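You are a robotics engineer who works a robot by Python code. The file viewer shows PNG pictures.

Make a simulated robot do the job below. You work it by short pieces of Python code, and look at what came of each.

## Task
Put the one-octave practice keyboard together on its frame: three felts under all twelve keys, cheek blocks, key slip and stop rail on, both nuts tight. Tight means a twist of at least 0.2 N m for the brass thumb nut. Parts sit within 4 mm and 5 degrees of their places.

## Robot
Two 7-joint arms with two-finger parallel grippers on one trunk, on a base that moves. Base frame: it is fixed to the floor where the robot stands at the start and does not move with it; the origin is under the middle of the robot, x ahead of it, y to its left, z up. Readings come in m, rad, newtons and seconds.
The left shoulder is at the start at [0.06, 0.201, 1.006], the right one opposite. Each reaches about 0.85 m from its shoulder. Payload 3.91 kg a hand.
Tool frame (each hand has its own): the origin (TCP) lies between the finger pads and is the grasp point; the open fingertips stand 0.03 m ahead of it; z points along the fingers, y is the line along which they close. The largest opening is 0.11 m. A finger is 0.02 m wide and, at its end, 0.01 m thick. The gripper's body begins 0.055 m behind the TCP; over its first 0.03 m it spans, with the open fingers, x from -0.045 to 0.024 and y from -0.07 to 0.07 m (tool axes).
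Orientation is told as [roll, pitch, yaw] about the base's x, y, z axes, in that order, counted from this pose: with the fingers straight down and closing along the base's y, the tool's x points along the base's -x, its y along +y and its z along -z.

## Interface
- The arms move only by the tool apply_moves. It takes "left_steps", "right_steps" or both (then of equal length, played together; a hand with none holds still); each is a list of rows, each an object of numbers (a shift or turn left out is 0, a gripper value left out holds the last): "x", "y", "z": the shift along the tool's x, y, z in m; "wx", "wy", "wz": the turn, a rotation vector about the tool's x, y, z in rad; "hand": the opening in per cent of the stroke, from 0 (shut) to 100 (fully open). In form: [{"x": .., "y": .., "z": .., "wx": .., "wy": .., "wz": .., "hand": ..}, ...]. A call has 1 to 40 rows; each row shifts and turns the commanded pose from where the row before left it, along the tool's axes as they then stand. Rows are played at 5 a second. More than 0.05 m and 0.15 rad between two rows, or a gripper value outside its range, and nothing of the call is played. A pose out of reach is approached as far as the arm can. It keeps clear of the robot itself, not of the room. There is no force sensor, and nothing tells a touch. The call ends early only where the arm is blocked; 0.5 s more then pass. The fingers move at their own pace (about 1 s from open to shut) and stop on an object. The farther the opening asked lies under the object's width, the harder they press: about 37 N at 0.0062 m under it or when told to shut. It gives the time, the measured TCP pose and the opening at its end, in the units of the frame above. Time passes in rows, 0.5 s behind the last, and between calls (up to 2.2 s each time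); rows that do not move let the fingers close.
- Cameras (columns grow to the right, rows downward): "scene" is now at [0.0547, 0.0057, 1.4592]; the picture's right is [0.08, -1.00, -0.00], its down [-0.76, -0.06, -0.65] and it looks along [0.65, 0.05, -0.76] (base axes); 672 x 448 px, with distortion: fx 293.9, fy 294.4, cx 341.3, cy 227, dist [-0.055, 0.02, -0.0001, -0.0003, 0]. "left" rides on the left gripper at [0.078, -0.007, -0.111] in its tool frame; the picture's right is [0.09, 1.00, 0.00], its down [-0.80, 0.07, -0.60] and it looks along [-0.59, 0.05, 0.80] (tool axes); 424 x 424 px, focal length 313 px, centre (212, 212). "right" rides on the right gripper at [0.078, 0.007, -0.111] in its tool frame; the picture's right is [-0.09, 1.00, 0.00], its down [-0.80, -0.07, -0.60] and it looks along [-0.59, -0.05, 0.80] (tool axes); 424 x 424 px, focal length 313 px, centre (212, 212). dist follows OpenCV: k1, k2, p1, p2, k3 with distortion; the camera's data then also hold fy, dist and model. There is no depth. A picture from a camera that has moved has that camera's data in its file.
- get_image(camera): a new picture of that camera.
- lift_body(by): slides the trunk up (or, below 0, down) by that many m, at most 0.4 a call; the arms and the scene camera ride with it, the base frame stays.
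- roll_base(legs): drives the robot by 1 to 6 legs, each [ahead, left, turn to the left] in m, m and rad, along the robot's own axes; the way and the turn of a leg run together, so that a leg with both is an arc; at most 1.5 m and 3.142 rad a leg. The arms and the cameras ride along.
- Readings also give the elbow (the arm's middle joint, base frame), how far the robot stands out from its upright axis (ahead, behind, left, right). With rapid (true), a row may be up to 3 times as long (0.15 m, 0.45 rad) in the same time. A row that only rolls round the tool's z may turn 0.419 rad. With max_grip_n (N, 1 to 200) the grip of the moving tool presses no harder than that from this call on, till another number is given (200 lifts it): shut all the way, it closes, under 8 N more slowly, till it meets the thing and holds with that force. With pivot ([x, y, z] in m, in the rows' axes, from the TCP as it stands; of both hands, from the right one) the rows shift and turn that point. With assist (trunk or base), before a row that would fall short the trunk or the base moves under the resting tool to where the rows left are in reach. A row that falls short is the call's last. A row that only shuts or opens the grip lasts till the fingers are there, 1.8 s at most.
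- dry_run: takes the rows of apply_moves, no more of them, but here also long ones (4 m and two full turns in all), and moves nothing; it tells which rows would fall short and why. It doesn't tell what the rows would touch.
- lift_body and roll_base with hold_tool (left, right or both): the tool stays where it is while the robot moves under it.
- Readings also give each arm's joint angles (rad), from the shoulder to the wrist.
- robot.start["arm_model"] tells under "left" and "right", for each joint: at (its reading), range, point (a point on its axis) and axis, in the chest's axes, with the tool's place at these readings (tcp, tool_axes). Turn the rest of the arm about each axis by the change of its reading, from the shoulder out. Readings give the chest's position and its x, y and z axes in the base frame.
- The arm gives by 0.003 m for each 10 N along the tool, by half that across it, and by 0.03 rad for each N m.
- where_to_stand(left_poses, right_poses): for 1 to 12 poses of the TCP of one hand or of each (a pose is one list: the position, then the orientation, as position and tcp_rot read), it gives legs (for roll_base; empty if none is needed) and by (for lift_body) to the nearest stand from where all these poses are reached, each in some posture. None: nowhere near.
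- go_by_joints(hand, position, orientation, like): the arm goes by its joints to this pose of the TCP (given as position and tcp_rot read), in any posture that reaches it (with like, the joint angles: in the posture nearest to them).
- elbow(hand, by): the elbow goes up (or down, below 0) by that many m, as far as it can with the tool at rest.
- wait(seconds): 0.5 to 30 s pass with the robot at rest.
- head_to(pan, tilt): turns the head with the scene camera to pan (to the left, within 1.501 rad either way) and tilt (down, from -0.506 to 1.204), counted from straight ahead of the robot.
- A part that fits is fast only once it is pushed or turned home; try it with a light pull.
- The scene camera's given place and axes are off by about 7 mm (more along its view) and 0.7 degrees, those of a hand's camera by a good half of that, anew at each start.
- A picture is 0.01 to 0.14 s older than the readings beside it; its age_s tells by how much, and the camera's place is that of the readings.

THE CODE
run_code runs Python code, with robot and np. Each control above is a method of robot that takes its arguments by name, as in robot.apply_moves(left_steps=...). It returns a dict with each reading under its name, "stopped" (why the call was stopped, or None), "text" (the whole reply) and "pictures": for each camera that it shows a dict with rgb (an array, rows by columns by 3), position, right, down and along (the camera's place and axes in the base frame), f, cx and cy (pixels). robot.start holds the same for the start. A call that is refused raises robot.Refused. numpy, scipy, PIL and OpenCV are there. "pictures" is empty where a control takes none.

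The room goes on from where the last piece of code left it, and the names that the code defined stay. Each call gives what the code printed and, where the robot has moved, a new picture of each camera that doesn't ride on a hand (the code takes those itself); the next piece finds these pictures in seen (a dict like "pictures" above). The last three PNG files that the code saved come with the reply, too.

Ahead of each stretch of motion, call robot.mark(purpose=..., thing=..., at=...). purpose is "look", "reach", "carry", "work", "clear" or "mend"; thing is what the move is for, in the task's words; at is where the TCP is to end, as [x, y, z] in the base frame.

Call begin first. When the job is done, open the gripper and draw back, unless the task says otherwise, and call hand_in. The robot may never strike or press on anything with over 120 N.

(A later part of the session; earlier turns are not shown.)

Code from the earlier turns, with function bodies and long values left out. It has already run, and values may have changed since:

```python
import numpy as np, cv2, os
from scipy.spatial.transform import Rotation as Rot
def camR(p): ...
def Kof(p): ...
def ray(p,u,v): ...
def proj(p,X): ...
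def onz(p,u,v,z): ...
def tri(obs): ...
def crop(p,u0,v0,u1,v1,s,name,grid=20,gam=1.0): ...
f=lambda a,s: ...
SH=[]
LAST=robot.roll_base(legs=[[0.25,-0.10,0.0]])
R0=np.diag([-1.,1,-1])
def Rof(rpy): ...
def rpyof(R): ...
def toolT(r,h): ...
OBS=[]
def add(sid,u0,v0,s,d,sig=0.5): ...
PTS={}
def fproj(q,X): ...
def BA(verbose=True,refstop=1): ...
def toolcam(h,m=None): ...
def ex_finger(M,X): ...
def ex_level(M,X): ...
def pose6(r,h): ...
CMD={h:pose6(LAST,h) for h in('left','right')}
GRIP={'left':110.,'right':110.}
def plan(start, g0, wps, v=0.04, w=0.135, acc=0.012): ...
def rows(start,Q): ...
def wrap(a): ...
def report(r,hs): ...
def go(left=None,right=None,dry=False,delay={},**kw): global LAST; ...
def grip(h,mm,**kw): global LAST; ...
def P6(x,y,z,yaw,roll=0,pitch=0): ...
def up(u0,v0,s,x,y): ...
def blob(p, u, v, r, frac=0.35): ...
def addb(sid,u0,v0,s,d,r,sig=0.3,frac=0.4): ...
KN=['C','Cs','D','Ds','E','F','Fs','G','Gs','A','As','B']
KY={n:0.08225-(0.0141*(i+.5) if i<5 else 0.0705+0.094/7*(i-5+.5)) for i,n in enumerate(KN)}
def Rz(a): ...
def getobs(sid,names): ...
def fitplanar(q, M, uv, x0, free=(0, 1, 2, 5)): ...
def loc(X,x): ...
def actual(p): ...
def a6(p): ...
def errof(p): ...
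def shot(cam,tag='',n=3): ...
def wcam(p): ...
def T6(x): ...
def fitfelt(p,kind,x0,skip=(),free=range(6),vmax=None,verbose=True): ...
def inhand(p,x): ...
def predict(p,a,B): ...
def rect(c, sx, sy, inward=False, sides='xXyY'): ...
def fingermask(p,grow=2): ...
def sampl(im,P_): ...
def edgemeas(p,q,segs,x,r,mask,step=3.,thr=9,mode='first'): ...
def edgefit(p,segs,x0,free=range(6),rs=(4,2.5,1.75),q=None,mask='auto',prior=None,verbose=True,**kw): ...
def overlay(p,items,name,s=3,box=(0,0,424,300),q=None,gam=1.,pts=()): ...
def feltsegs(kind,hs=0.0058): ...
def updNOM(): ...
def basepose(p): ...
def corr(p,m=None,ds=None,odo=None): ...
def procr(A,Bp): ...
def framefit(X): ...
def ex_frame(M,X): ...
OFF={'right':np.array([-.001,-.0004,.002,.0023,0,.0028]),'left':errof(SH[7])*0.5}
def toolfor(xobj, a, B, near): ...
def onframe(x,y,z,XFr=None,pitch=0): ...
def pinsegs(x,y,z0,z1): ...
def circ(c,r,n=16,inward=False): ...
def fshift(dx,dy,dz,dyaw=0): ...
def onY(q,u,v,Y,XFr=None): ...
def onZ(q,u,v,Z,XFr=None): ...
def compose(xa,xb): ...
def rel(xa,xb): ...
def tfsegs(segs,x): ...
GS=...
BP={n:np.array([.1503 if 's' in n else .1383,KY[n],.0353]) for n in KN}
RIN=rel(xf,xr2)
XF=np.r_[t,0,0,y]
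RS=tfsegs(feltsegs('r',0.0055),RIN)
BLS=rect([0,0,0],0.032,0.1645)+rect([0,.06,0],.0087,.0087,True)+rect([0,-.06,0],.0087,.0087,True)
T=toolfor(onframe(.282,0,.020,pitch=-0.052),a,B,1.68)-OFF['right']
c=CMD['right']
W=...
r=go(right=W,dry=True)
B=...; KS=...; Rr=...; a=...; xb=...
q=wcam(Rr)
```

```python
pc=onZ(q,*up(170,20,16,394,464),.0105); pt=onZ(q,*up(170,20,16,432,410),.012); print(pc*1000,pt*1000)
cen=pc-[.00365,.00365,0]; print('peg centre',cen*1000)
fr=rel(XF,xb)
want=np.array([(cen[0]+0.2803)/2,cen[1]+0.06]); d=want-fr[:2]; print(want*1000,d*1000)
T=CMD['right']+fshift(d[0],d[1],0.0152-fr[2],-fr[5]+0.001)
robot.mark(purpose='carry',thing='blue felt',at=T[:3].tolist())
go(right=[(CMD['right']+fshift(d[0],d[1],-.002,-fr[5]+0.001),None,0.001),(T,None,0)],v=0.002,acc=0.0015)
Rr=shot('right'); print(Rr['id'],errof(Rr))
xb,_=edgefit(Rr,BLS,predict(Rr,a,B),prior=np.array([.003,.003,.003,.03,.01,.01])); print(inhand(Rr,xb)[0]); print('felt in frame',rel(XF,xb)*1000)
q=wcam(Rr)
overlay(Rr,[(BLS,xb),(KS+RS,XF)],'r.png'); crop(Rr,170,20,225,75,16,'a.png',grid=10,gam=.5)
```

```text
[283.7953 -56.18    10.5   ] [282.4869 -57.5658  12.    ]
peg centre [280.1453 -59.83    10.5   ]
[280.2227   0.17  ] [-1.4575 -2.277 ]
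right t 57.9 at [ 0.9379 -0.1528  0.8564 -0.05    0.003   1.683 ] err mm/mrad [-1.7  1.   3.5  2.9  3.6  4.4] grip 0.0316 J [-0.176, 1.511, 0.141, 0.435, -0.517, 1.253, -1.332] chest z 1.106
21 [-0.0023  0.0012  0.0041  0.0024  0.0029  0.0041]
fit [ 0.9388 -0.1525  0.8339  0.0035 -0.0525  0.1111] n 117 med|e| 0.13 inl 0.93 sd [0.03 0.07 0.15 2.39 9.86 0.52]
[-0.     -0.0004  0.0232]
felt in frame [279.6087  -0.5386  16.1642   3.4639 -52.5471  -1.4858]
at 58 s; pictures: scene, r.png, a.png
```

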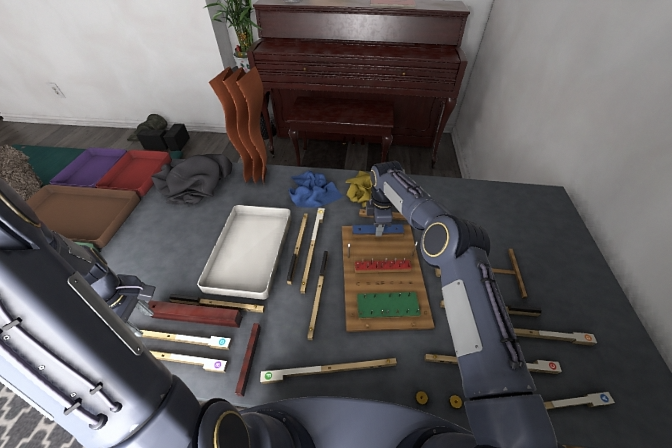

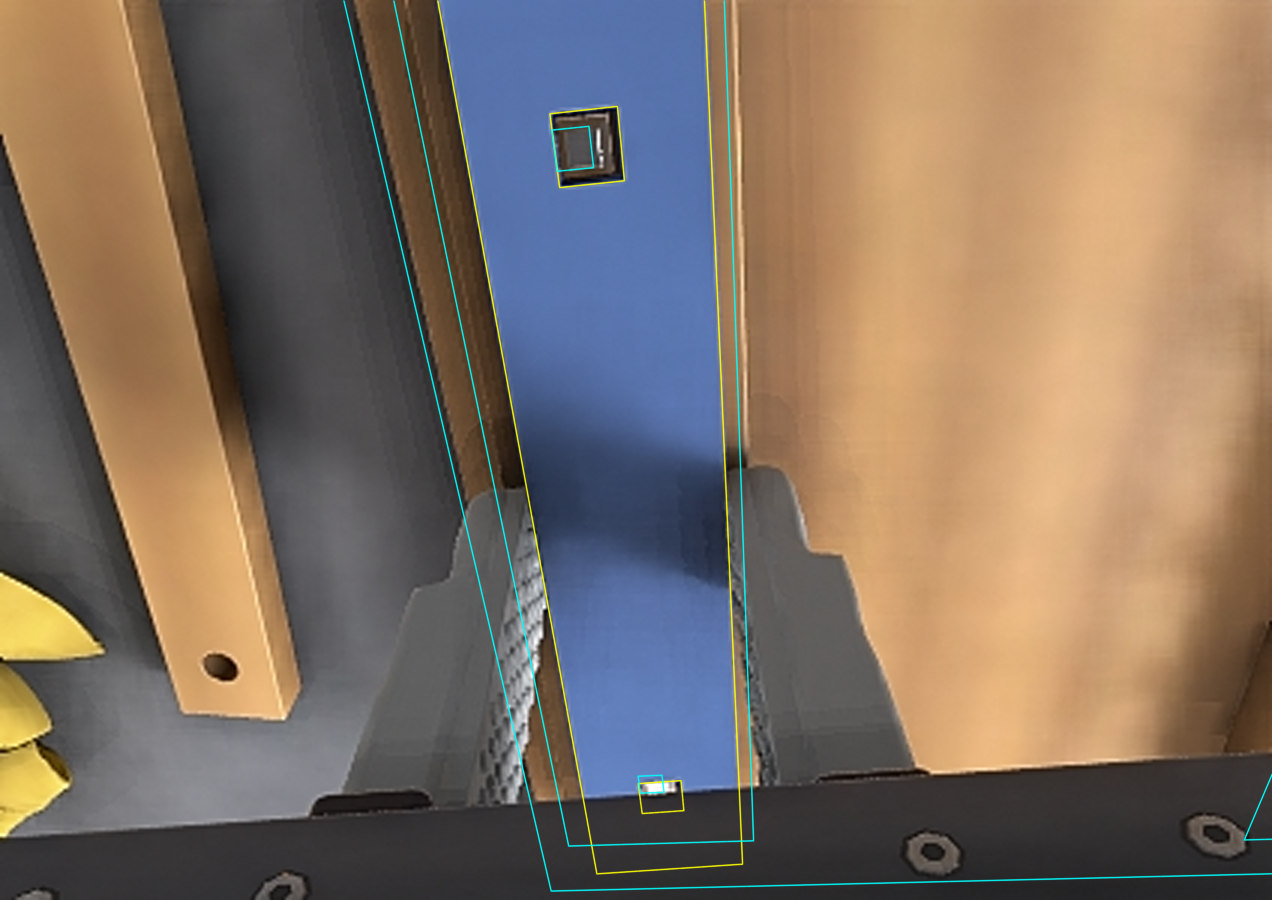

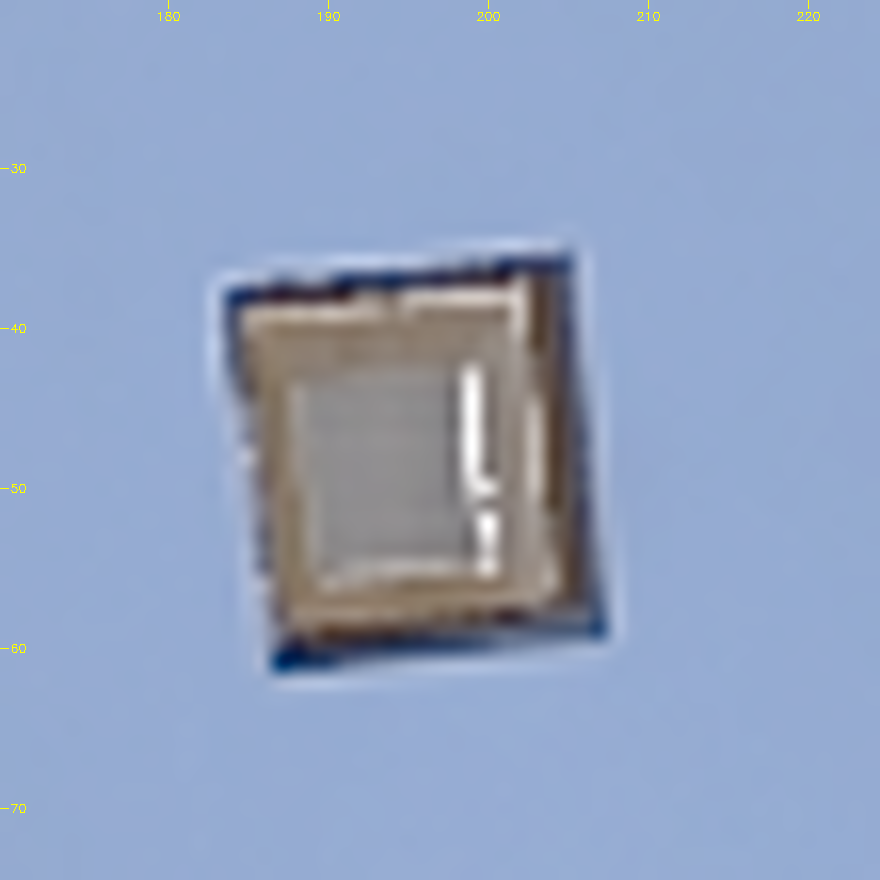

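```python
T=CMD['right']+fshift(.0006,.0005,-.001)
robot.mark(purpose='carry',thing='blue felt',at=T[:3].tolist())
go(right=[(T,None,0)])
robot.mark(purpose='clear',thing='blue felt',at=T[:3].tolist())
grip('right',44)
Rr=shot('right'); print(Rr['id'],errof(Rr))
x0=onframe(.2803,0,.012)
xb2,_=edgefit(Rr,BLS,x0,prior=np.array([.003,.003,.003,.03,.03,.01])); print('felt in frame',rel(XF,xb2)*1000)
overlay(Rr,[(BLS,xb2)],'r.png'); crop(Rr,170,20,225,75,16,'a.png',grid=10,gam=.5)
```

```text
right t 58.2 at [ 0.9379 -0.1528  0.8564 -0.05    0.      1.682 ] err mm/mrad [-2.2  0.4  4.5  2.9  0.6  3.4] grip 0.0316 J [-0.176, 1.513, 0.141, 0.431, -0.517, 1.255, -1.333] chest z 1.1061
right t 59.0 at [ 0.9384 -0.1533  0.8545 -0.052   0.002   1.683 ] err mm/mrad [-1.7 -0.1  2.6  0.9  2.6  4.4] grip 0.0443 J [-0.176, 1.511, 0.141, 0.44, -0.518, 1.244, -1.33] chest z 1.1059
22 [-0.0026 -0.0003  0.0035  0.0017  0.003   0.0032]
fit [ 0.9396 -0.1528  0.8315  0.0058  0.0029  0.1102] n 147 med|e| 0.12 inl 0.97 sd [ 0.03  0.08  0.3   3.48 19.17  0.69]
felt in frame [280.3154  -0.8781  13.7933   5.8056   2.9054  -2.389 ]
at 59 s; pictures: scene, r.png, a.png
```

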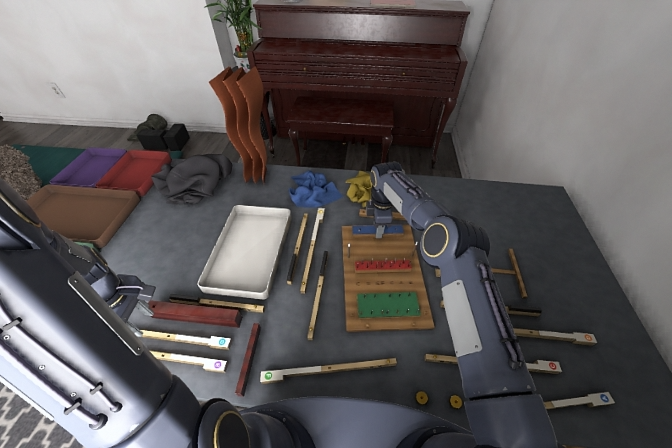

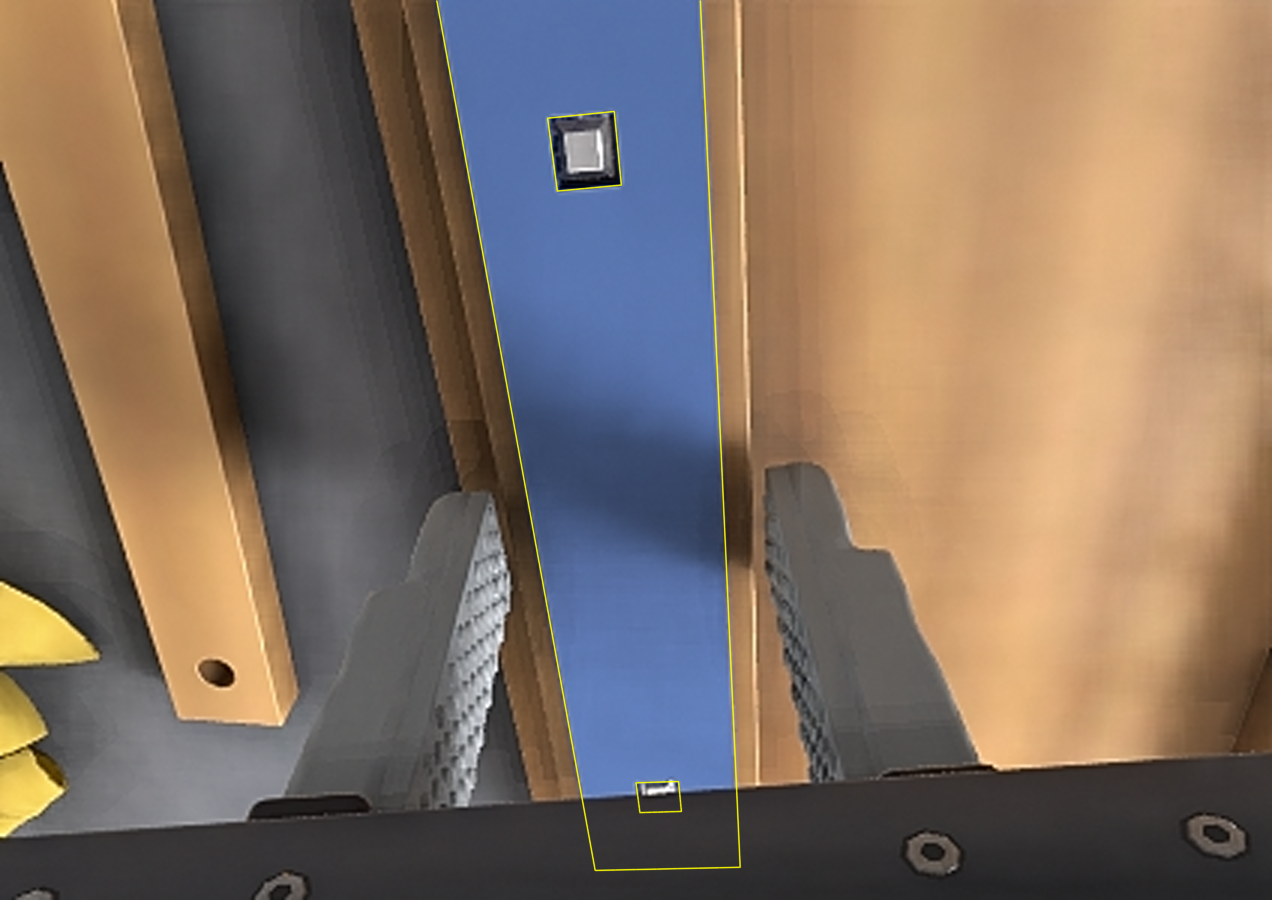

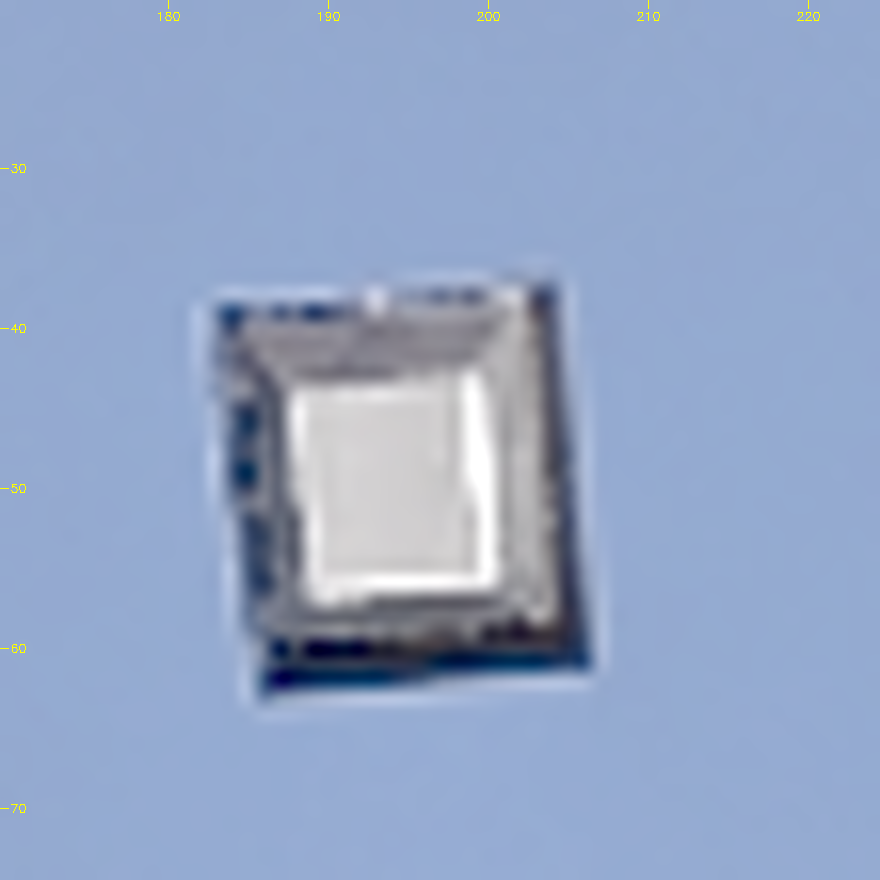

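```python
BIN=np.array([.2815,0,.0125,0,0,0]); BLF=tfsegs(BLS,BIN)
for sid in (20,21,22): pass
L=SH[7]; q=corr(L); print(PTS['Gh'],PTS['Gc'],PTS['Bh'],PTS['Bc'])
zw=PTS['Gh'][2]
for k in 'GB':
    d=PTS[k+'c']-PTS[k+'h']; print(k,np.linalg.norm(d[:2]),d[2],np.arctan2(d[1],d[0]))
crop(L,180,0,330,110,8,'a.png',grid=10,gam=1.5)
crop(L,175,215,275,285,12,'b.png',grid=10,gam=1.3)
crop(SH[19],290,130,424,270,8,'c.png',grid=10,gam=.8)
```

```text
[0.549  0.3764 0.8202] [0.5531 0.517  0.8258] [0.5017 0.3685 0.8202] [0.5055 0.5095 0.8258]
G 0.1406940963134513 0.005640110392052922 1.5414315626119628
B 0.14102595417666897 0.005633943067965275 1.5442737068543453
at 59 s; pictures: a.png, b.png, c.png
```

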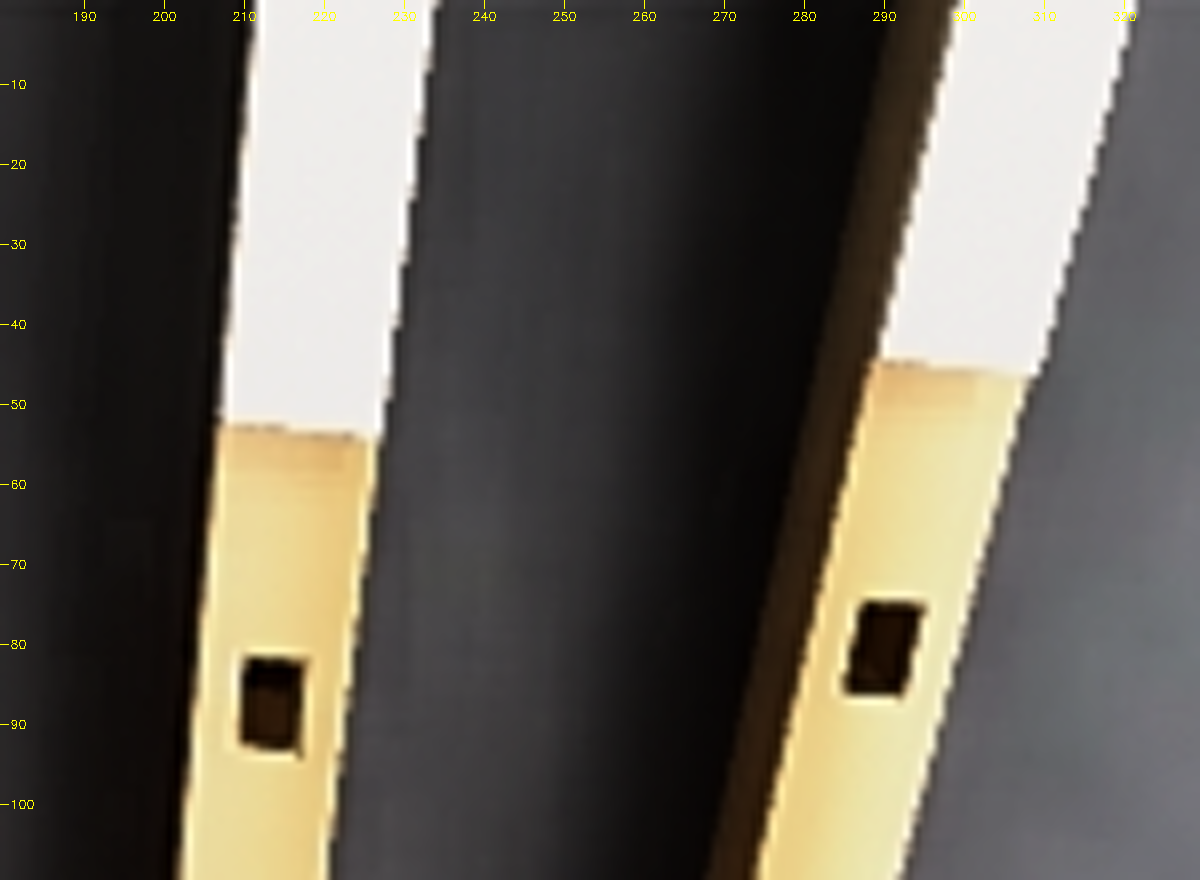

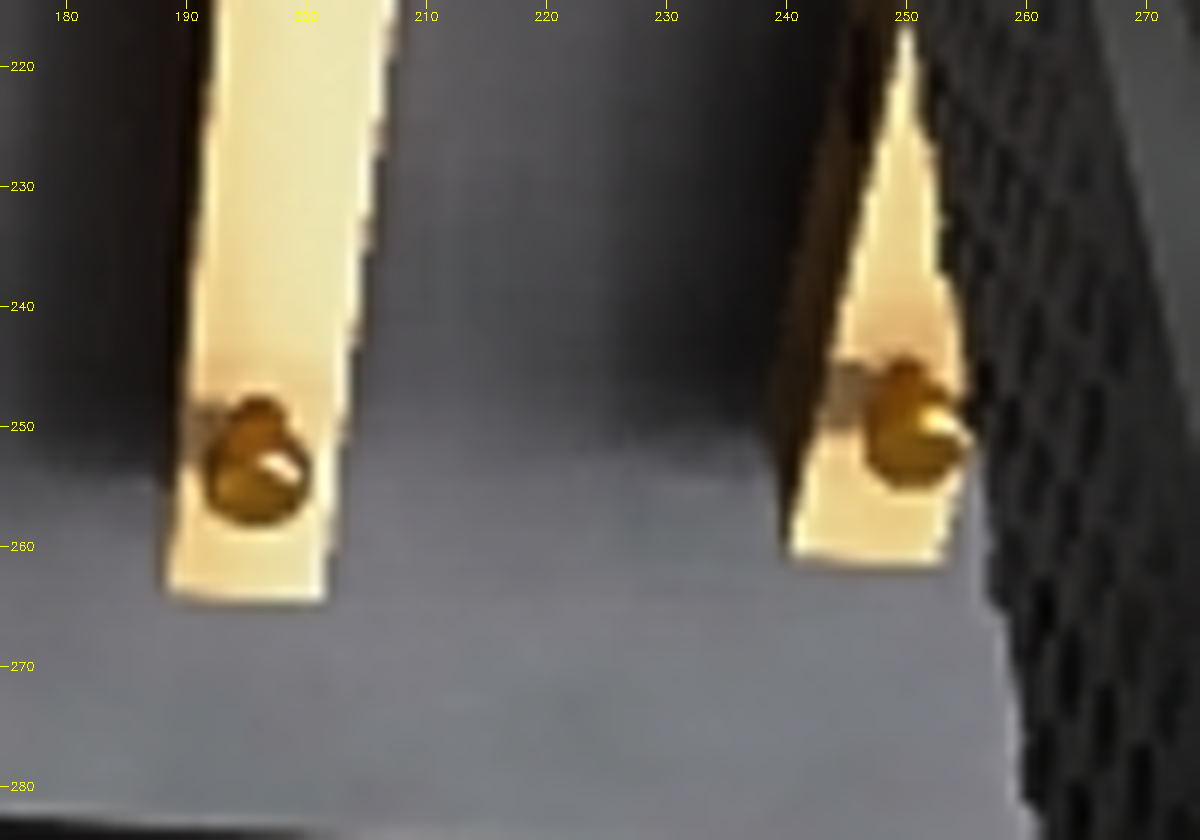

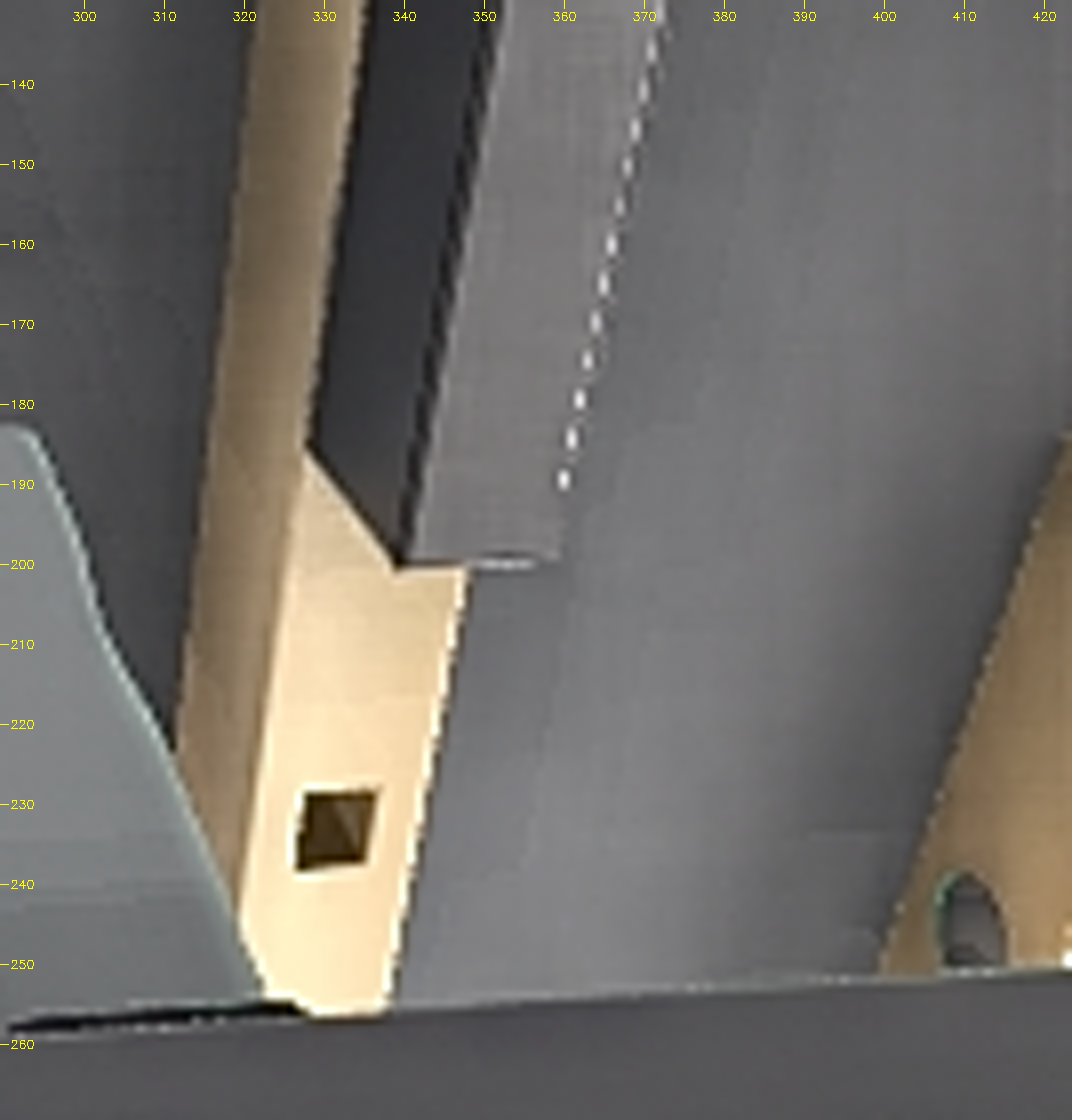

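```python
xG=np.r_[PTS['Gh'],0,0,1.5414]; xB=np.r_[PTS['Bh'],0,0,1.5443]
q=corr(SH[7])
def kl(q,xk,u0,v0,s,d):
    for n,(a_,b_,z) in d.items(): print(n,(onZ(q,*up(u0,v0,s,a_,b_),z,xk)*1000).round(1),end='; ')
    print()
kl(q,xG,180,0,8,dict(h1=(241,657,0),h2=(308,659,0),h3=(304,757,0),h4=(239,748,0),iv1=(222,423,.002),iv2=(385,437,.002),w1=(180,878,0),w2=(331,878,0),t1=(257,2,.002),t2=(437,2,.002)))
kl(q,xG,175,215,12,dict(e1=(165,597,0),e2=(328,603,0)))
kl(q,xB,180,0,8,dict(h1=(860,600,0),h2=(926,603,0),h3=(905,697,0),h4=(843,694,0),iv1=(879,358,.002),iv2=(1038,376,.002),w1=(756,878,0),w2=(905,878,0)))
for Y in(.0059,): print('B bottom',onY(q,*up(180,0,8,712,860),Y,xB)*1000,onY(q,*up(180,0,8,712,860),-Y,xB)*1000,onY(q,*up(180,0,8,880,10),-Y,xB)*1000)
# C key in picture 5
d=PTS['Cc']-PTS['Ch']; xC=np.r_[PTS['Ch'],0,0,np.arctan2(d[1],d[0])]; print(xC)
kl(corr(SH[5]),xC,0,0,3,dict(f1=(53,132,.002),f2=(78,202,.002),hb=(212,191,.002),hb2=(208,158,.002),iv=(453,120,.002),t1=(974,53,0),t2=(973,92,0)))
# black key in picture 19
q=corr(SH[19]); kh=onz(q,*up(290,130,8,337,828),PTS['k4h'][2]); d=PTS['k4c']-PTS['k4h']; xk=np.r_[kh,0,0,np.arctan2(d[1],d[0])]; print(kh,PTS['k4h'],np.linalg.norm(d[:2]))
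kl(q,xk,290,130,8,dict(h1=(303,792,0),h2=(378,789,0),h3=(367,862,0),h4=(296,870,0),w1=(243,915,0),w2=(388,1012,0),w3=(470,570,0),eb=(303,447,0),eb0=(362,5,0)))
for n,(a_,b_) in dict(top=(396,567),top0=(500,5),bot=(178,745),bot0=(252,5)).items(): print(n,[ (onY(q,*up(290,130,8,a_,b_),Y,xk)*1000).round(1) for Y in(-.0059,-.005)])
kl(q,xk,290,130,8,dict(tr=(558,560,.013),tr0=(664,20,.013)))
kl(corr(SH[5]),np.r_[PTS['k4h'],0,0,xk[5]],0,0,3,dict(f=(204,505,0),eb=(393,495,0),t=(803,465,0),t2=(803,491,0)))
```

```text
h1 [-3.2 -2.8  0. ]; h2 [-3.6  2.4  0. ]; h3 [3.8 3.  0. ]; h4 [ 3.7 -2.3  0. ]; iv1 [-19.9  -5.9   2. ]; iv2 [-20.2   6.1   2. ]; w1 [14.6 -6.   0. ]; w2 [13.2  6.4  0. ]; t1 [-45.7  -6.1   2. ]; t2 [-47.   6.   2.]; 
e1 [160.4  -6.    0. ]; e2 [159.7   6.7   0. ]; 
h1 [-3.3 -2.6  0. ]; h2 [-3.6  2.5  0. ]; h3 [3.4 2.7 0. ]; h4 [ 3.7 -2.2  0. ]; iv1 [-20.   -5.8   2. ]; iv2 [-20.1   6.    2. ]; w1 [18.7 -5.9  0. ]; w2 [17.4  6.4  0. ]; 
B bottom [ 39.7145   5.9    -73.0377] [ 23.1156  -5.9    -18.0944] [-40.061   -5.9    -22.2967]
[ 0.551  -0.4311  0.8202  0.      0.      1.5465]
f1 [-160.3    6.9    2. ]; f2 [-161.2  -15.8    2. ]; hb [-111.4  -15.9    2. ]; hb2 [-109.1   -5.3    2. ]; iv [-20.1  -0.1   2. ]; t1 [159.   6.   0.]; t2 [160.2  -5.6   0. ]; 
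[ 0.6979 -0.4766  0.8202] [ 0.6971 -0.4763  0.8202] 0.1274492741223422
h1 [-3.6 -2.8  0. ]; h2 [-3.3  2.4  0. ]; h3 [3.4 2.5 0. ]; h4 [ 3.7 -2.4  0. ]; w1 [ 7.6 -5.7  0. ]; w2 [18.6  6.1  0. ]; w3 [-21.4   5.8   0. ]; eb [-32.   -6.1   0. ]; eb0 [-61.   -6.3   0. ]; 
top [array([-33.8,  -5.9,  16.2]), array([-32.3,  -5. ,  14. ])]
top0 [array([-67.7,  -5.9,  17. ]), array([-66.8,  -5. ,  14.9])]
bot [array([  6. ,  -5.9, -17.8]), array([  8.3,  -5. , -20.5])]
bot0 [array([-52.9,  -5.9, -20. ]), array([-51.8,  -5. , -22.8])]
tr [-31.1   4.8  13. ]; tr0 [-64.3   4.2  13. ]; 
f [-117.8    4.7    0. ]; eb [-33.1   4.    0. ]; t [147.    6.5   0. ]; t2 [147.5  -6.    0. ];
at 59 s; pictures: none, as the robot has not moved
```

```python
KW=0.0122
def keysegs(black=False,xmin=-.108):
    V=lambda *a:np.array(a,float); sg=rect([0,0,0],.007,.0052,True); x0=-.031 if black else -.019; x1=.147 if black else .160
    for s in(1,-1):
        sg.append((V(x0,s*KW/2,0),V(.06,s*KW/2,0),V(0,s,0))); sg.append((V(.06,s*KW/2,0),V(x1,s*KW/2,0),V(0,s,0)))
        if not black: sg.append((V(xmin,s*KW/2,.002),V(-.02,s*KW/2,.002),V(0,s,0)))
    if not black: sg.append((V(-.02,-.005,.002),V(-.02,.005,.002),V(1,0,0),'max'))
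    sg.append((V(x1,-.005,0),V(x1,.005,0),V(1,0,0)))
    return sg
WK=keysegs();BK=keysegs(True); ZK=0.8202
KEY={}
for k,nm in dict(G='G',B='B',C='C',D='D',A='A',F='F',E='E',k1='k1',k4='k4',k5='k5',k3='k3',k2='k2').items():
    hh=PTS.get(k+'h')
    if hh is None or k in('k5','k3','k2'):
        o=[o for o in OBS if o[1]==k+'h'][-1]; hh=onz(corr(SH[o[0]]),o[2],o[3],ZK)
    d=PTS[k+'c']-hh; KEY[k]=np.r_[hh[:2],ZK,0,0,np.arctan2(d[1],d[0])]; print(k,KEY[k],np.degrees(KEY[k][5]).round(1),np.linalg.norm(d[:2]).round(4))
for k in 'GB': KEY[k],_=edgefit(SH[7],WK,KEY[k],free=(0,1,5),q=corr(SH[7]))
def grasp_pose(xk,gx,depth,near):
    t,R=T6(xk); p=t+R@[gx,0,0]; return P6(p[0],p[1],xk[2]-depth+0.027,near+wrap(xk[5]-near))
OFF['right']=np.array([-.0012,.0003,.0025,.001,0,.002])
TL=grasp_pose(KEY['G'],.030,.009,1.5)-OFF['left']; TR=grasp_pose(KEY['C'],.030,.009,1.5)-OFF['right']
c=CMD['right']
WL=[(TL+[0,0,.03,0,0,0],30,0.02),(TL,30,0)]
WR=[(c+[-.004,0,.07,0,0,0],None,0.035),(P6(0.8,-0.22,0.94,1.62),36,0.1),(TR+[0,0,.07,0,0,0],30,0.04),(TR,30,0)]
r=go(left=WL,right=WR,dry=True)
if 'fall short' not in r['text']:
    robot.mark(purpose='reach',thing='G key (left hand), C key (right hand)',at=TL[:3].tolist())
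    go(left=WL,right=WR,acc=0.009)
    L=shot('left');Rr=shot('right'); print(L['id'],errof(L),Rr['id'],errof(Rr))
    xl,_=edgefit(L,WK,KEY['G'],free=(0,1,2,5),prior=np.array([.004,.004,.001,1,1,.02])); print(inhand(L,xl))
    xr,_=edgefit(Rr,WK,KEY['C'],free=(0,1,2,5),rs=(7,4,2.5,1.75),prior=np.array([.004,.004,.001,1,1,.02])); print(inhand(Rr,xr))
    overlay(L,[(WK,xl)],'l.png');overlay(Rr,[(WK,xr)],'r.png')
```

```text
G [0.549  0.3764 0.8202 0.     0.     1.5414] 88.3 0.1407
B [0.5017 0.3685 0.8202 0.     0.     1.5443] 88.5 0.141
C [ 0.551  -0.4311  0.8202  0.      0.      1.5465] 88.6 0.1397
D [ 0.6338 -0.5501  0.8202  0.      0.      1.5271] 87.5 0.1392
A [ 0.4656 -0.5254  0.8202  0.      0.      1.7501] 100.3 0.1397
F [ 0.5112 -0.0406  0.8202  0.      0.     -1.3872] -79.5 0.1409
E [0.8672 0.0525 0.8202 0.     0.     3.1147] 178.5 0.1395
k1 [0.726  0.0102 0.8202 0.     0.     3.0985] 177.5 0.1273
k4 [ 0.6971 -0.4763  0.8202  0.      0.      1.5349] 87.9 0.1274
k5 [ 0.6512  0.3019  0.8202  0.      0.     -1.5915] -91.2 0.1283
k3 [ 0.9426 -0.3396  0.8202  0.      0.      3.1072] 178.0 0.1285
k2 [ 0.8525  0.0972  0.8202  0.      0.     -0.0281] -1.6 0.1278
fit [0.5492 0.3763 0.8202 0.     0.     1.543 ] n 197 med|e| 0.11 inl 0.97 sd [0.02 0.1  0.39]
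fit [0.5017 0.3685 0.8202 0.     0.     1.544 ] n 146 med|e| 0.15 inl 1.0 sd [0.03 0.08 0.54]
18 rows: every row is in reach
left t 65.1 at [ 0.5482  0.4069  0.838  -0.003   0.      1.545 ] err mm/mrad [-2.1  1.1 -0.3 -1.4 -1.6  2.6] grip 0.0298 J [0.567, 0.627, -0.475, 1.848, 0.155, 0.438, 0.496] chest z 1.1059
right t 65.1 at [ 0.5535 -0.4008  0.8392 -0.001   0.004   1.548 ] err mm/mrad [0.5 0.6 3.5 0.  4.  3.5] grip 0.0327 J [0.127, 0.641, -0.347, 2.3, -0.937, 0.145, -1.025] chest z 1.1059
23 [-0.0016  0.0005 -0.0002 -0.0018 -0.0009  0.002 ] 24 [-0.0005  0.0005  0.0036 -0.0004  0.0042  0.0035]
fit [0.549  0.3756 0.8179 0.     0.     1.5423] n 192 med|e| 0.13 inl 0.94 sd [0.02 0.1  0.3  0.39]
(array([ 0.0306, -0.001 ,  0.0202]), array([[-1.    , -0.0021,  0.0006],
       [-0.0021,  1.    , -0.0034],
       [-0.0006, -0.0034, -1.    ]]))
fit [ 0.5518 -0.4317  0.8222  0.      0.      1.5437] n 180 med|e| 0.13 inl 0.97 sd [0.03 0.1  0.31 0.47]
(array([0.0307, 0.    , 0.0172]), array([[-1.    , -0.0042,  0.0042],
       [-0.0043,  1.    , -0.0014],
       [-0.0042, -0.0014, -1.    ]]))
at 65 s; pictures: scene, l.png, r.png
```

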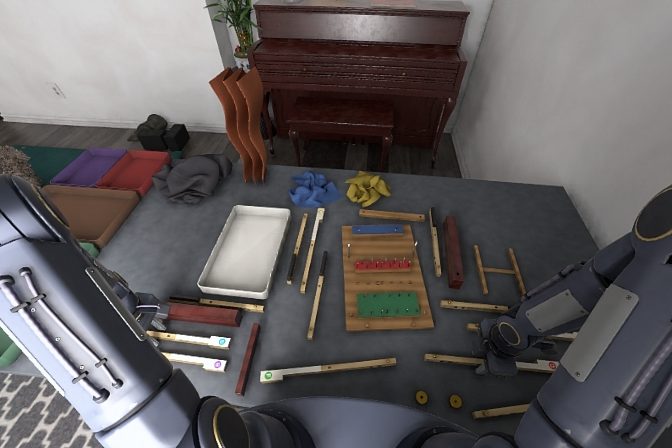

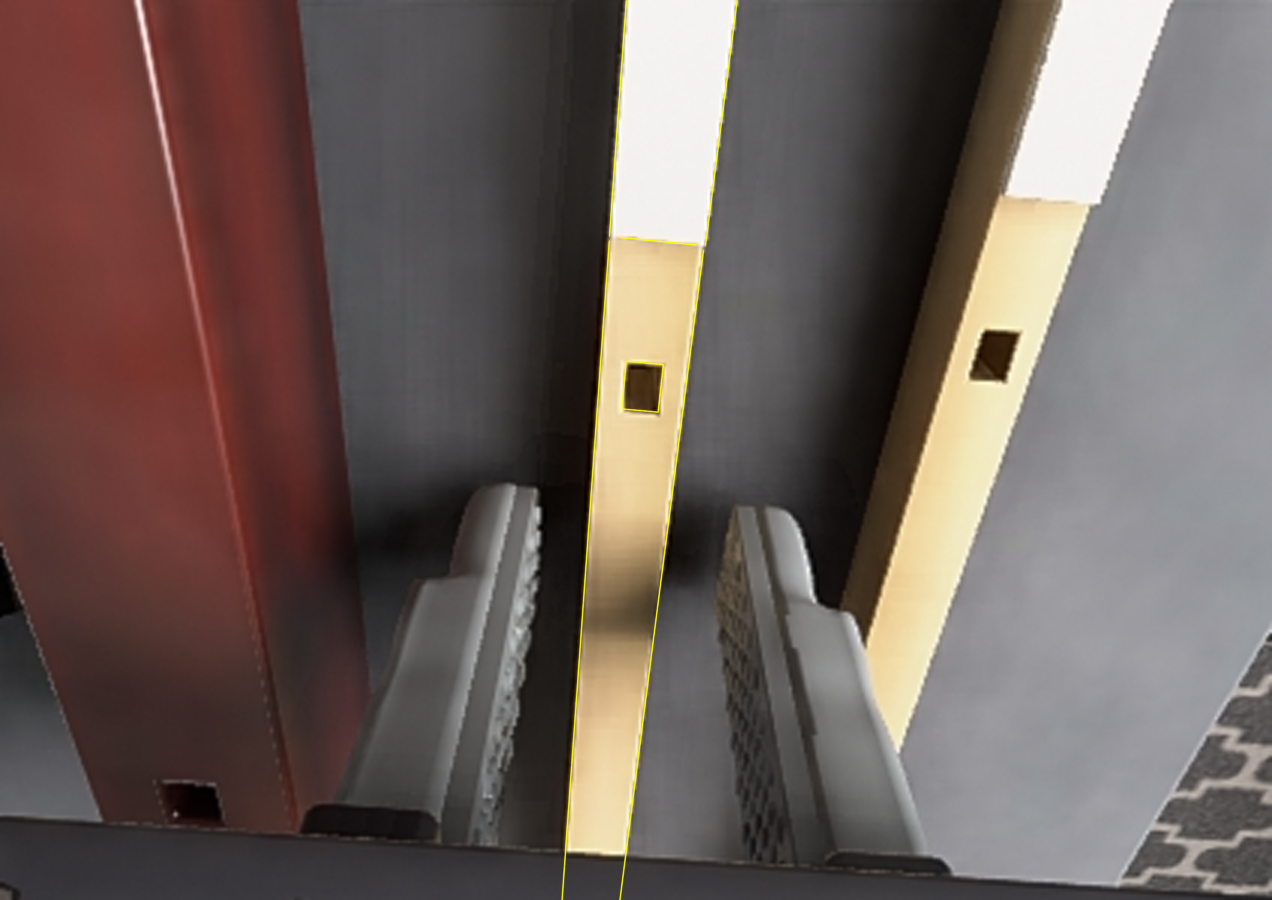

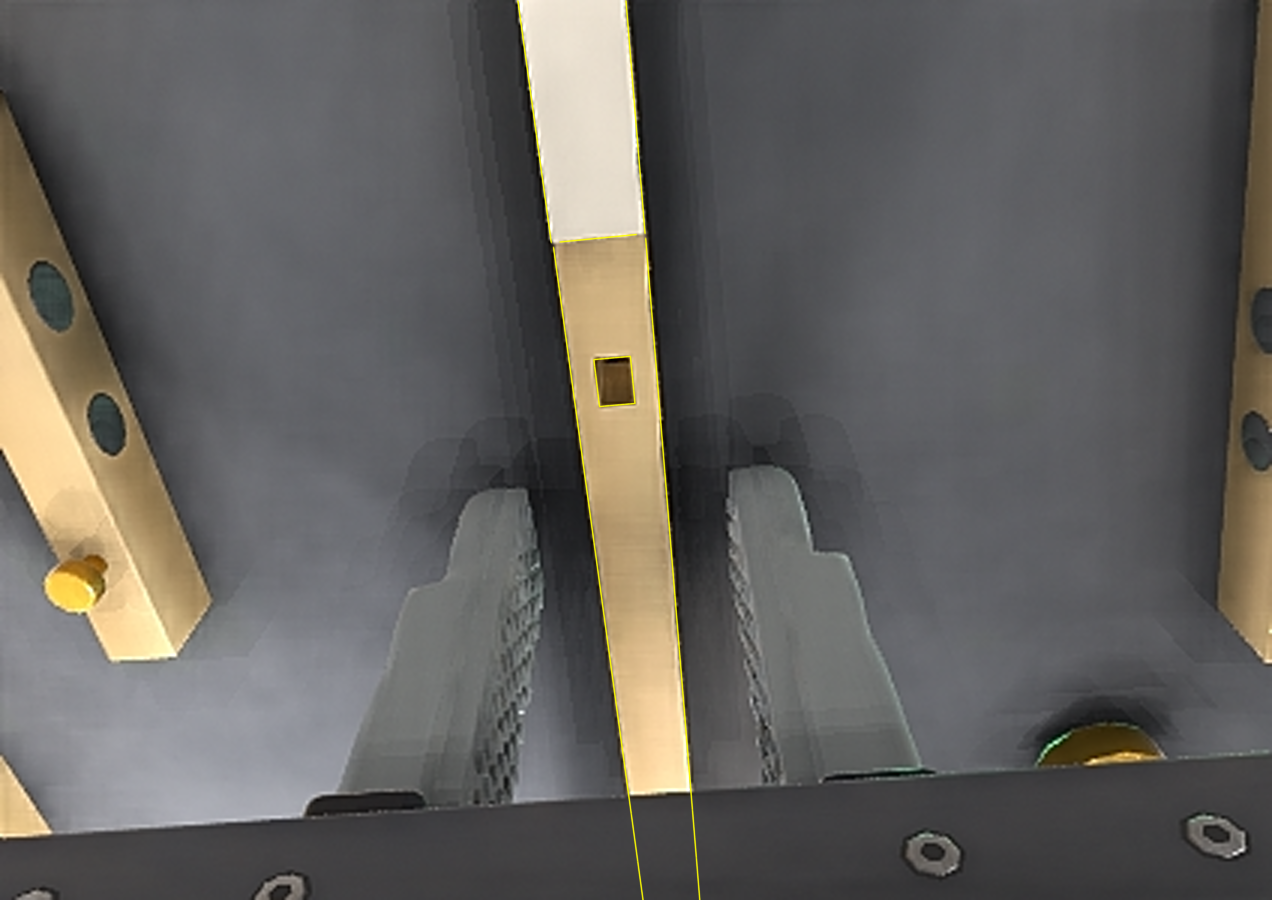

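```python
def holeobs(p,xk,name,sig=0.25):
    add(p['id'],0,0,1,{name:fproj(wcam(p),np.array(xk[:3]))[0]},sig)
holeobs(L,xl,'Gh');holeobs(Rr,xr,'Ch'); PRE={'G':L,'C':Rr}
addb(23,0,0,3,dict(Bh=(995,355)),12); 
add(24,0,0,3,dict(Dc=(73,588)),1.0)
robot.mark(purpose='reach',thing='G key (left hand), C key (right hand)',at=CMD['left'][:3].tolist())
def grip2(l=None,r=None,**kw):
    global LAST
    d={h:w for h,w in(('left',l),('right',r)) if w is not None}
    LAST=robot.apply_moves(**{h+'_steps':[dict(hand=float(w/1.1))] for h,w in d.items()},**kw); GRIP.update(d); report(LAST,d)
grip2(0,0,max_grip_n=20)
BA(); t,y,e,hp=framefit(lambda n:PTS[n]); XF=np.r_[t,0,0,y]; print(XF,PTS['Gh'],PTS['Ch'])
```

```text
left t 66.8 at [ 0.5479  0.4072  0.8381 -0.002   0.004   1.546 ] err mm/mrad [-2.4  1.4 -0.2 -0.4  2.4  3.6] grip 0.0117 J [0.572, 0.625, -0.471, 1.847, 0.157, 0.44, 0.492] chest z 1.1059
right t 66.8 at [ 0.554  -0.4011  0.8394  0.002   0.005   1.548 ] err mm/mrad [1.  0.3 3.7 3.  5.  3.5] grip 0.0114 J [0.133, 0.639, -0.34, 2.297, -0.934, 0.155, -1.028] chest z 1.1059
scene [-0.0089 -0.0063  0.0093  0.0014 -0.0033 -0.0038] +- [0.0016 0.0018 0.0008 0.0022 0.0018 0.0011]
left [ 0.0013 -0.0039  0.0027  0.0055 -0.0005 -0.0039] +- [0.0004 0.0004 0.0005 0.002  0.002  0.0015]
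right [ 0.0014 -0.0004 -0.0021  0.0043 -0.0027  0.0082] +- [0.0003 0.0003 0.0004 0.0013 0.0013 0.0012]
{0: array([-0.0004,  0.0001,  0.0003])}
0 scene rms 0.25 [-0.0001 -0.      0.0003 -0.     -0.0005 -0.    ] []
1 left rms 0.35 [ 0.     -0.0002  0.0002 -0.0005 -0.0005 -0.0002] []
2 right rms 0.4 [-0.      0.0002  0.0002  0.0005 -0.0004  0.0004] [('sdL', [1.4, 0.2])]
3 scene rms 0.22 [ 0.0001  0.0001 -0.0002 -0.0001  0.0004  0.0003] []
4 left rms 0.26 [-0.0004  0.0002  0.0004  0.0005  0.0002  0.0002] []
5 right rms 0.19 [-0.0007 -0.      0.0001 -0.0002  0.0012  0.0005] []
6 scene rms 0.15 [ 0.      0.     -0.0001  0.0001  0.0001 -0.0002] []
7 left rms 0.18 [-0.0001 -0.0007 -0.0002 -0.001   0.0001 -0.    ] []
8 right rms 0.06 [ 0.0007  0.0007  0.0002  0.0004 -0.0008 -0.0003] []
9 right rms 0.05 [-0.0005 -0.0001 -0.0002  0.0002  0.0005  0.0001] []
11 right rms 0.2 [ 0.0003  0.0002 -0.0003 -0.0004  0.0001 -0.0026] []
12 right rms 0.36 [ 0.0002 -0.0003  0.0006  0.     -0.0006 -0.0003] []
13 right rms 0.18 [ 0.0003 -0.0002  0.0001 -0.     -0.0004  0.0006] []
14 right rms 0.22 [-0.0004 -0.0007 -0.0003  0.      0.0002  0.0005] []
16 right rms 0.22 [ 0.0004  0.0001 -0.0003 -0.0002 -0.0004  0.0005] []
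17 right rms 0.03 [ 0.0005  0.0002 -0.0001  0.0002 -0.0004 -0.0003] []
23 left rms 0.08 [-0.      0.0005  0.0002  0.0005 -0.0001  0.0002] []
24 right rms 0.63 [-0.0005 -0.0001 -0.0004 -0.0002  0.0006  0.0001] []
[ 0.6609 -0.1834  0.8179  0.      0.      0.1128] [0.549  0.3755 0.8202] [ 0.5513 -0.4312  0.8202]
at 67 s; pictures: scene
```

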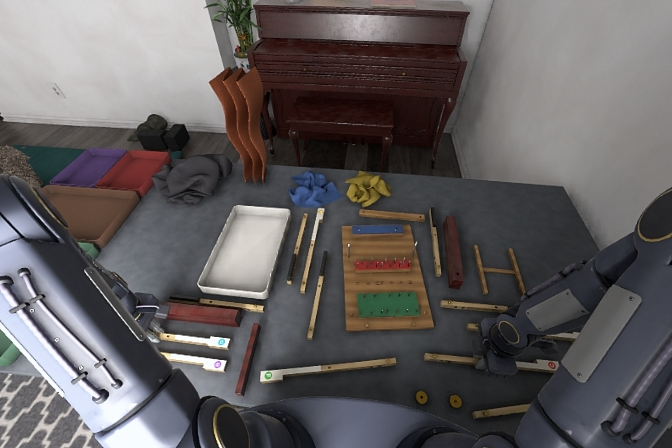

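```python
def keysegs(black=False,KW=0.0122,xmin=-.108):
    V=lambda *a:np.array(a,float); sg=rect([0,0,0],.007,.0052,True); x0=-.031 if black else -.019; x1=.147 if black else .160
    for s in(1,-1):
        sg.append((V(x0,s*KW/2,0),V(.06,s*KW/2,0),V(0,s,0))); sg.append((V(.06,s*KW/2,0),V(x1,s*KW/2,0),V(0,s,0)))
        if not black: sg.append((V(xmin,s*KW/2,.002),V(-.02,s*KW/2,.002),V(0,s,0)))
    if not black: sg.append((V(-.02,-.005,.002),V(-.02,.005,.002),V(1,0,0),'max'))
    sg.append((V(x1,-.005,0),V(x1,.005,0),V(1,0,0)))
    return sg
KSEG={(h,b):keysegs(b,w) for h,w in(('left',0.0120),('right',0.0124)) for b in(False,True)}
HELD={}
def fitkey(p,x0,black=False,pr=(.003,.002,.0004,.002,.003,.01),rs=(3,2,1.75),**kw):
    return edgefit(p,KSEG[p['cam'],black],x0,prior=np.array(pr),rs=rs,**kw)[0]
def gripped(h,xk,black=False):
    p=shot(h); x0=np.r_[xk[:2],ZK,0,0,xk[5]]; x=fitkey(p,x0,black,pr=(.003,.003,.0002,.0005,.0005,.02),rs=(5,3,2,1.75)); a,B=inhand(p,x)
    HELD[h]=dict(a=a,B=B,black=black); print(p['id'],'in hand',a*1000,(Rot.from_matrix(R0.T@B).as_rotvec()*1000).round(1)); return p
L=gripped('left',xl); Rr=gripped('right',xr)
def slot(n,z,pitch=0,XFr=None): return onframe(BP[n][0],KY[n],z,XFr,pitch)
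def carry_wps(h,n,mid=(),zh=.0605,pitch=0,lift=0.11):
    H=HELD[h]; T=toolfor(slot(n,zh,pitch),H['a'],H['B'],0.11)-OFF[h]; c=CMD[h]
    return [(c+[0,0,lift,0,0,0],None,0.05)]+list(mid)+[(T+[0,0,.06,0,0,0],None,0.035),(T,None,0)],T
FSEG=RS+GS+BLF
def register(p,extra=None,segs=None,x0=None,verbose=True):
    m=fingermask(p)
    if extra is not None: m=m|extra
    return edgefit(p,segs or FSEG,XF if x0 is None else x0,free=(0,1,2,5),mask=m,prior=np.array([.002,.002,.001,1,1,.004]),rs=(5,3,2,1.75),verbose=verbose)[0]
def boxmask(p,x,lo,hi,grow=2,q=None):
    q=q or wcam(p); t,R=T6(x); m=np.zeros(p['rgb'].shape[:2],np.uint8)
    xs=np.linspace(lo[0],hi[0],17)
    for i in range(16):
        Pw=np.array([[a,b,c] for a in xs[i:i+2] for b in(lo[1],hi[1]) for c in(lo[2],hi[2])])@R.T+t
        if ((Pw-q['position'])@q['along']).min()<0.02: continue
        cv2.fillConvexPoly(m,cv2.convexHull(np.round(fproj(q,Pw)).astype(np.int32)),1)
    return cv2.dilate(m,np.ones((2*grow+1,)*2,np.uint8))>0
def keymask(p,x,black=False,grow=3):
    m=boxmask(p,x,(-.118 if black else -.16,-.0062,-.02),(.148 if black else .16,.0062,.002),grow)
    return m|(boxmask(p,x,(-.118,-.0062,0),(-.032,.0062,.015),grow) if black else boxmask(p,x,(-.16,-.018,-.02),(-.11,.018,.002),grow))
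PLACED=[]
def check(h,n,name='a.png'):
    p=shot(h); H=HELD[h]; x=fitkey(p,predict(p,H['a'],H['B']),H['black']); a,B=inhand(p,x)
    m=keymask(p,x,H['black'])
    for k in PLACED: m|=keymask(p,slot(k,.0325),'s' in k,4)
    xf=register(p,m); r=rel(xf,x)-[BP[n][0],KY[n],0,0,0,0]
    print(p['id'],'err',(errof(p)*1000).round(1),'in hand',(a*1000).round(2),(Rot.from_matrix(R0.T@B).as_rotvec()*1000).round(1)); print('frame vs model',(rel(XF,xf)*1000).round(2)); print('KEY vs slot mm/mrad',(r*1000).round(2))
    overlay(p,[(KSEG[h,H['black']],x),(FSEG+sum([circ(BP[k],0.001,8) for k in KN],[]),xf)],name)
    H.update(x=x,xf=xf,r=r,p=p); return r
W,T=carry_wps('left','G')
r=go(left=W,dry=True)
if 'fall short' not in r['text']:
    robot.mark(purpose='carry',thing='G key',at=T[:3].tolist())
    go(left=W,acc=0.008); check('left','G')
```

```text
fit [0.5478 0.3767 0.8204 0.     0.     1.5442] n 125 med|e| 0.13 inl 0.98 sd [0.02 0.11 0.31 0.5  0.5  0.58]
25 in hand [30.8487  0.1369 18.3372] [ 2.8 -3.9 -1.6]
fit [ 0.5522 -0.4305  0.8202 -0.     -0.      1.5435] n 118 med|e| 0.14 inl 0.92 sd [0.02 0.07 0.18 0.5  0.5  0.69]
26 in hand [29.6317 -0.1815 19.1129] [-2.1 -6.  -3.3]
23 rows: every row is in reach
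left t 72.8 at [ 0.8326 -0.1864  0.897  -0.003   0.005   0.114 ] err mm/mrad [ 0.8  0.3  0.3  1.5 -0.5  0.2] grip 0.0116 J [-0.515, 1.328, -0.12, 0.864, -0.209, 1.124, 0.705] chest z 1.1066
fit [ 0.8022 -0.189   0.8781 -0.0015 -0.0274  0.1105] n 126 med|e| 0.12 inl 0.93 sd [0.1  0.03 0.29 1.99 9.21 0.9 ]
fit [ 0.6614 -0.1832  0.8189  0.      0.      0.1129] n 293 med|e| 0.23 inl 0.7 sd [0.04 0.07 0.08 0.45]
27 err [ 0.9  1.1  0.1  0.2 -0.1  1. ] in hand [30.7   0.14 18.86] [  2.8 -32.7  -4.4]
frame vs model [0.54 0.17 1.09 0.   0.   0.11]
KEY vs slot mm/mrad [  0.87   0.21  59.17  -1.45 -27.44  -2.37]
at 73 s; pictures: scene, a.png
```

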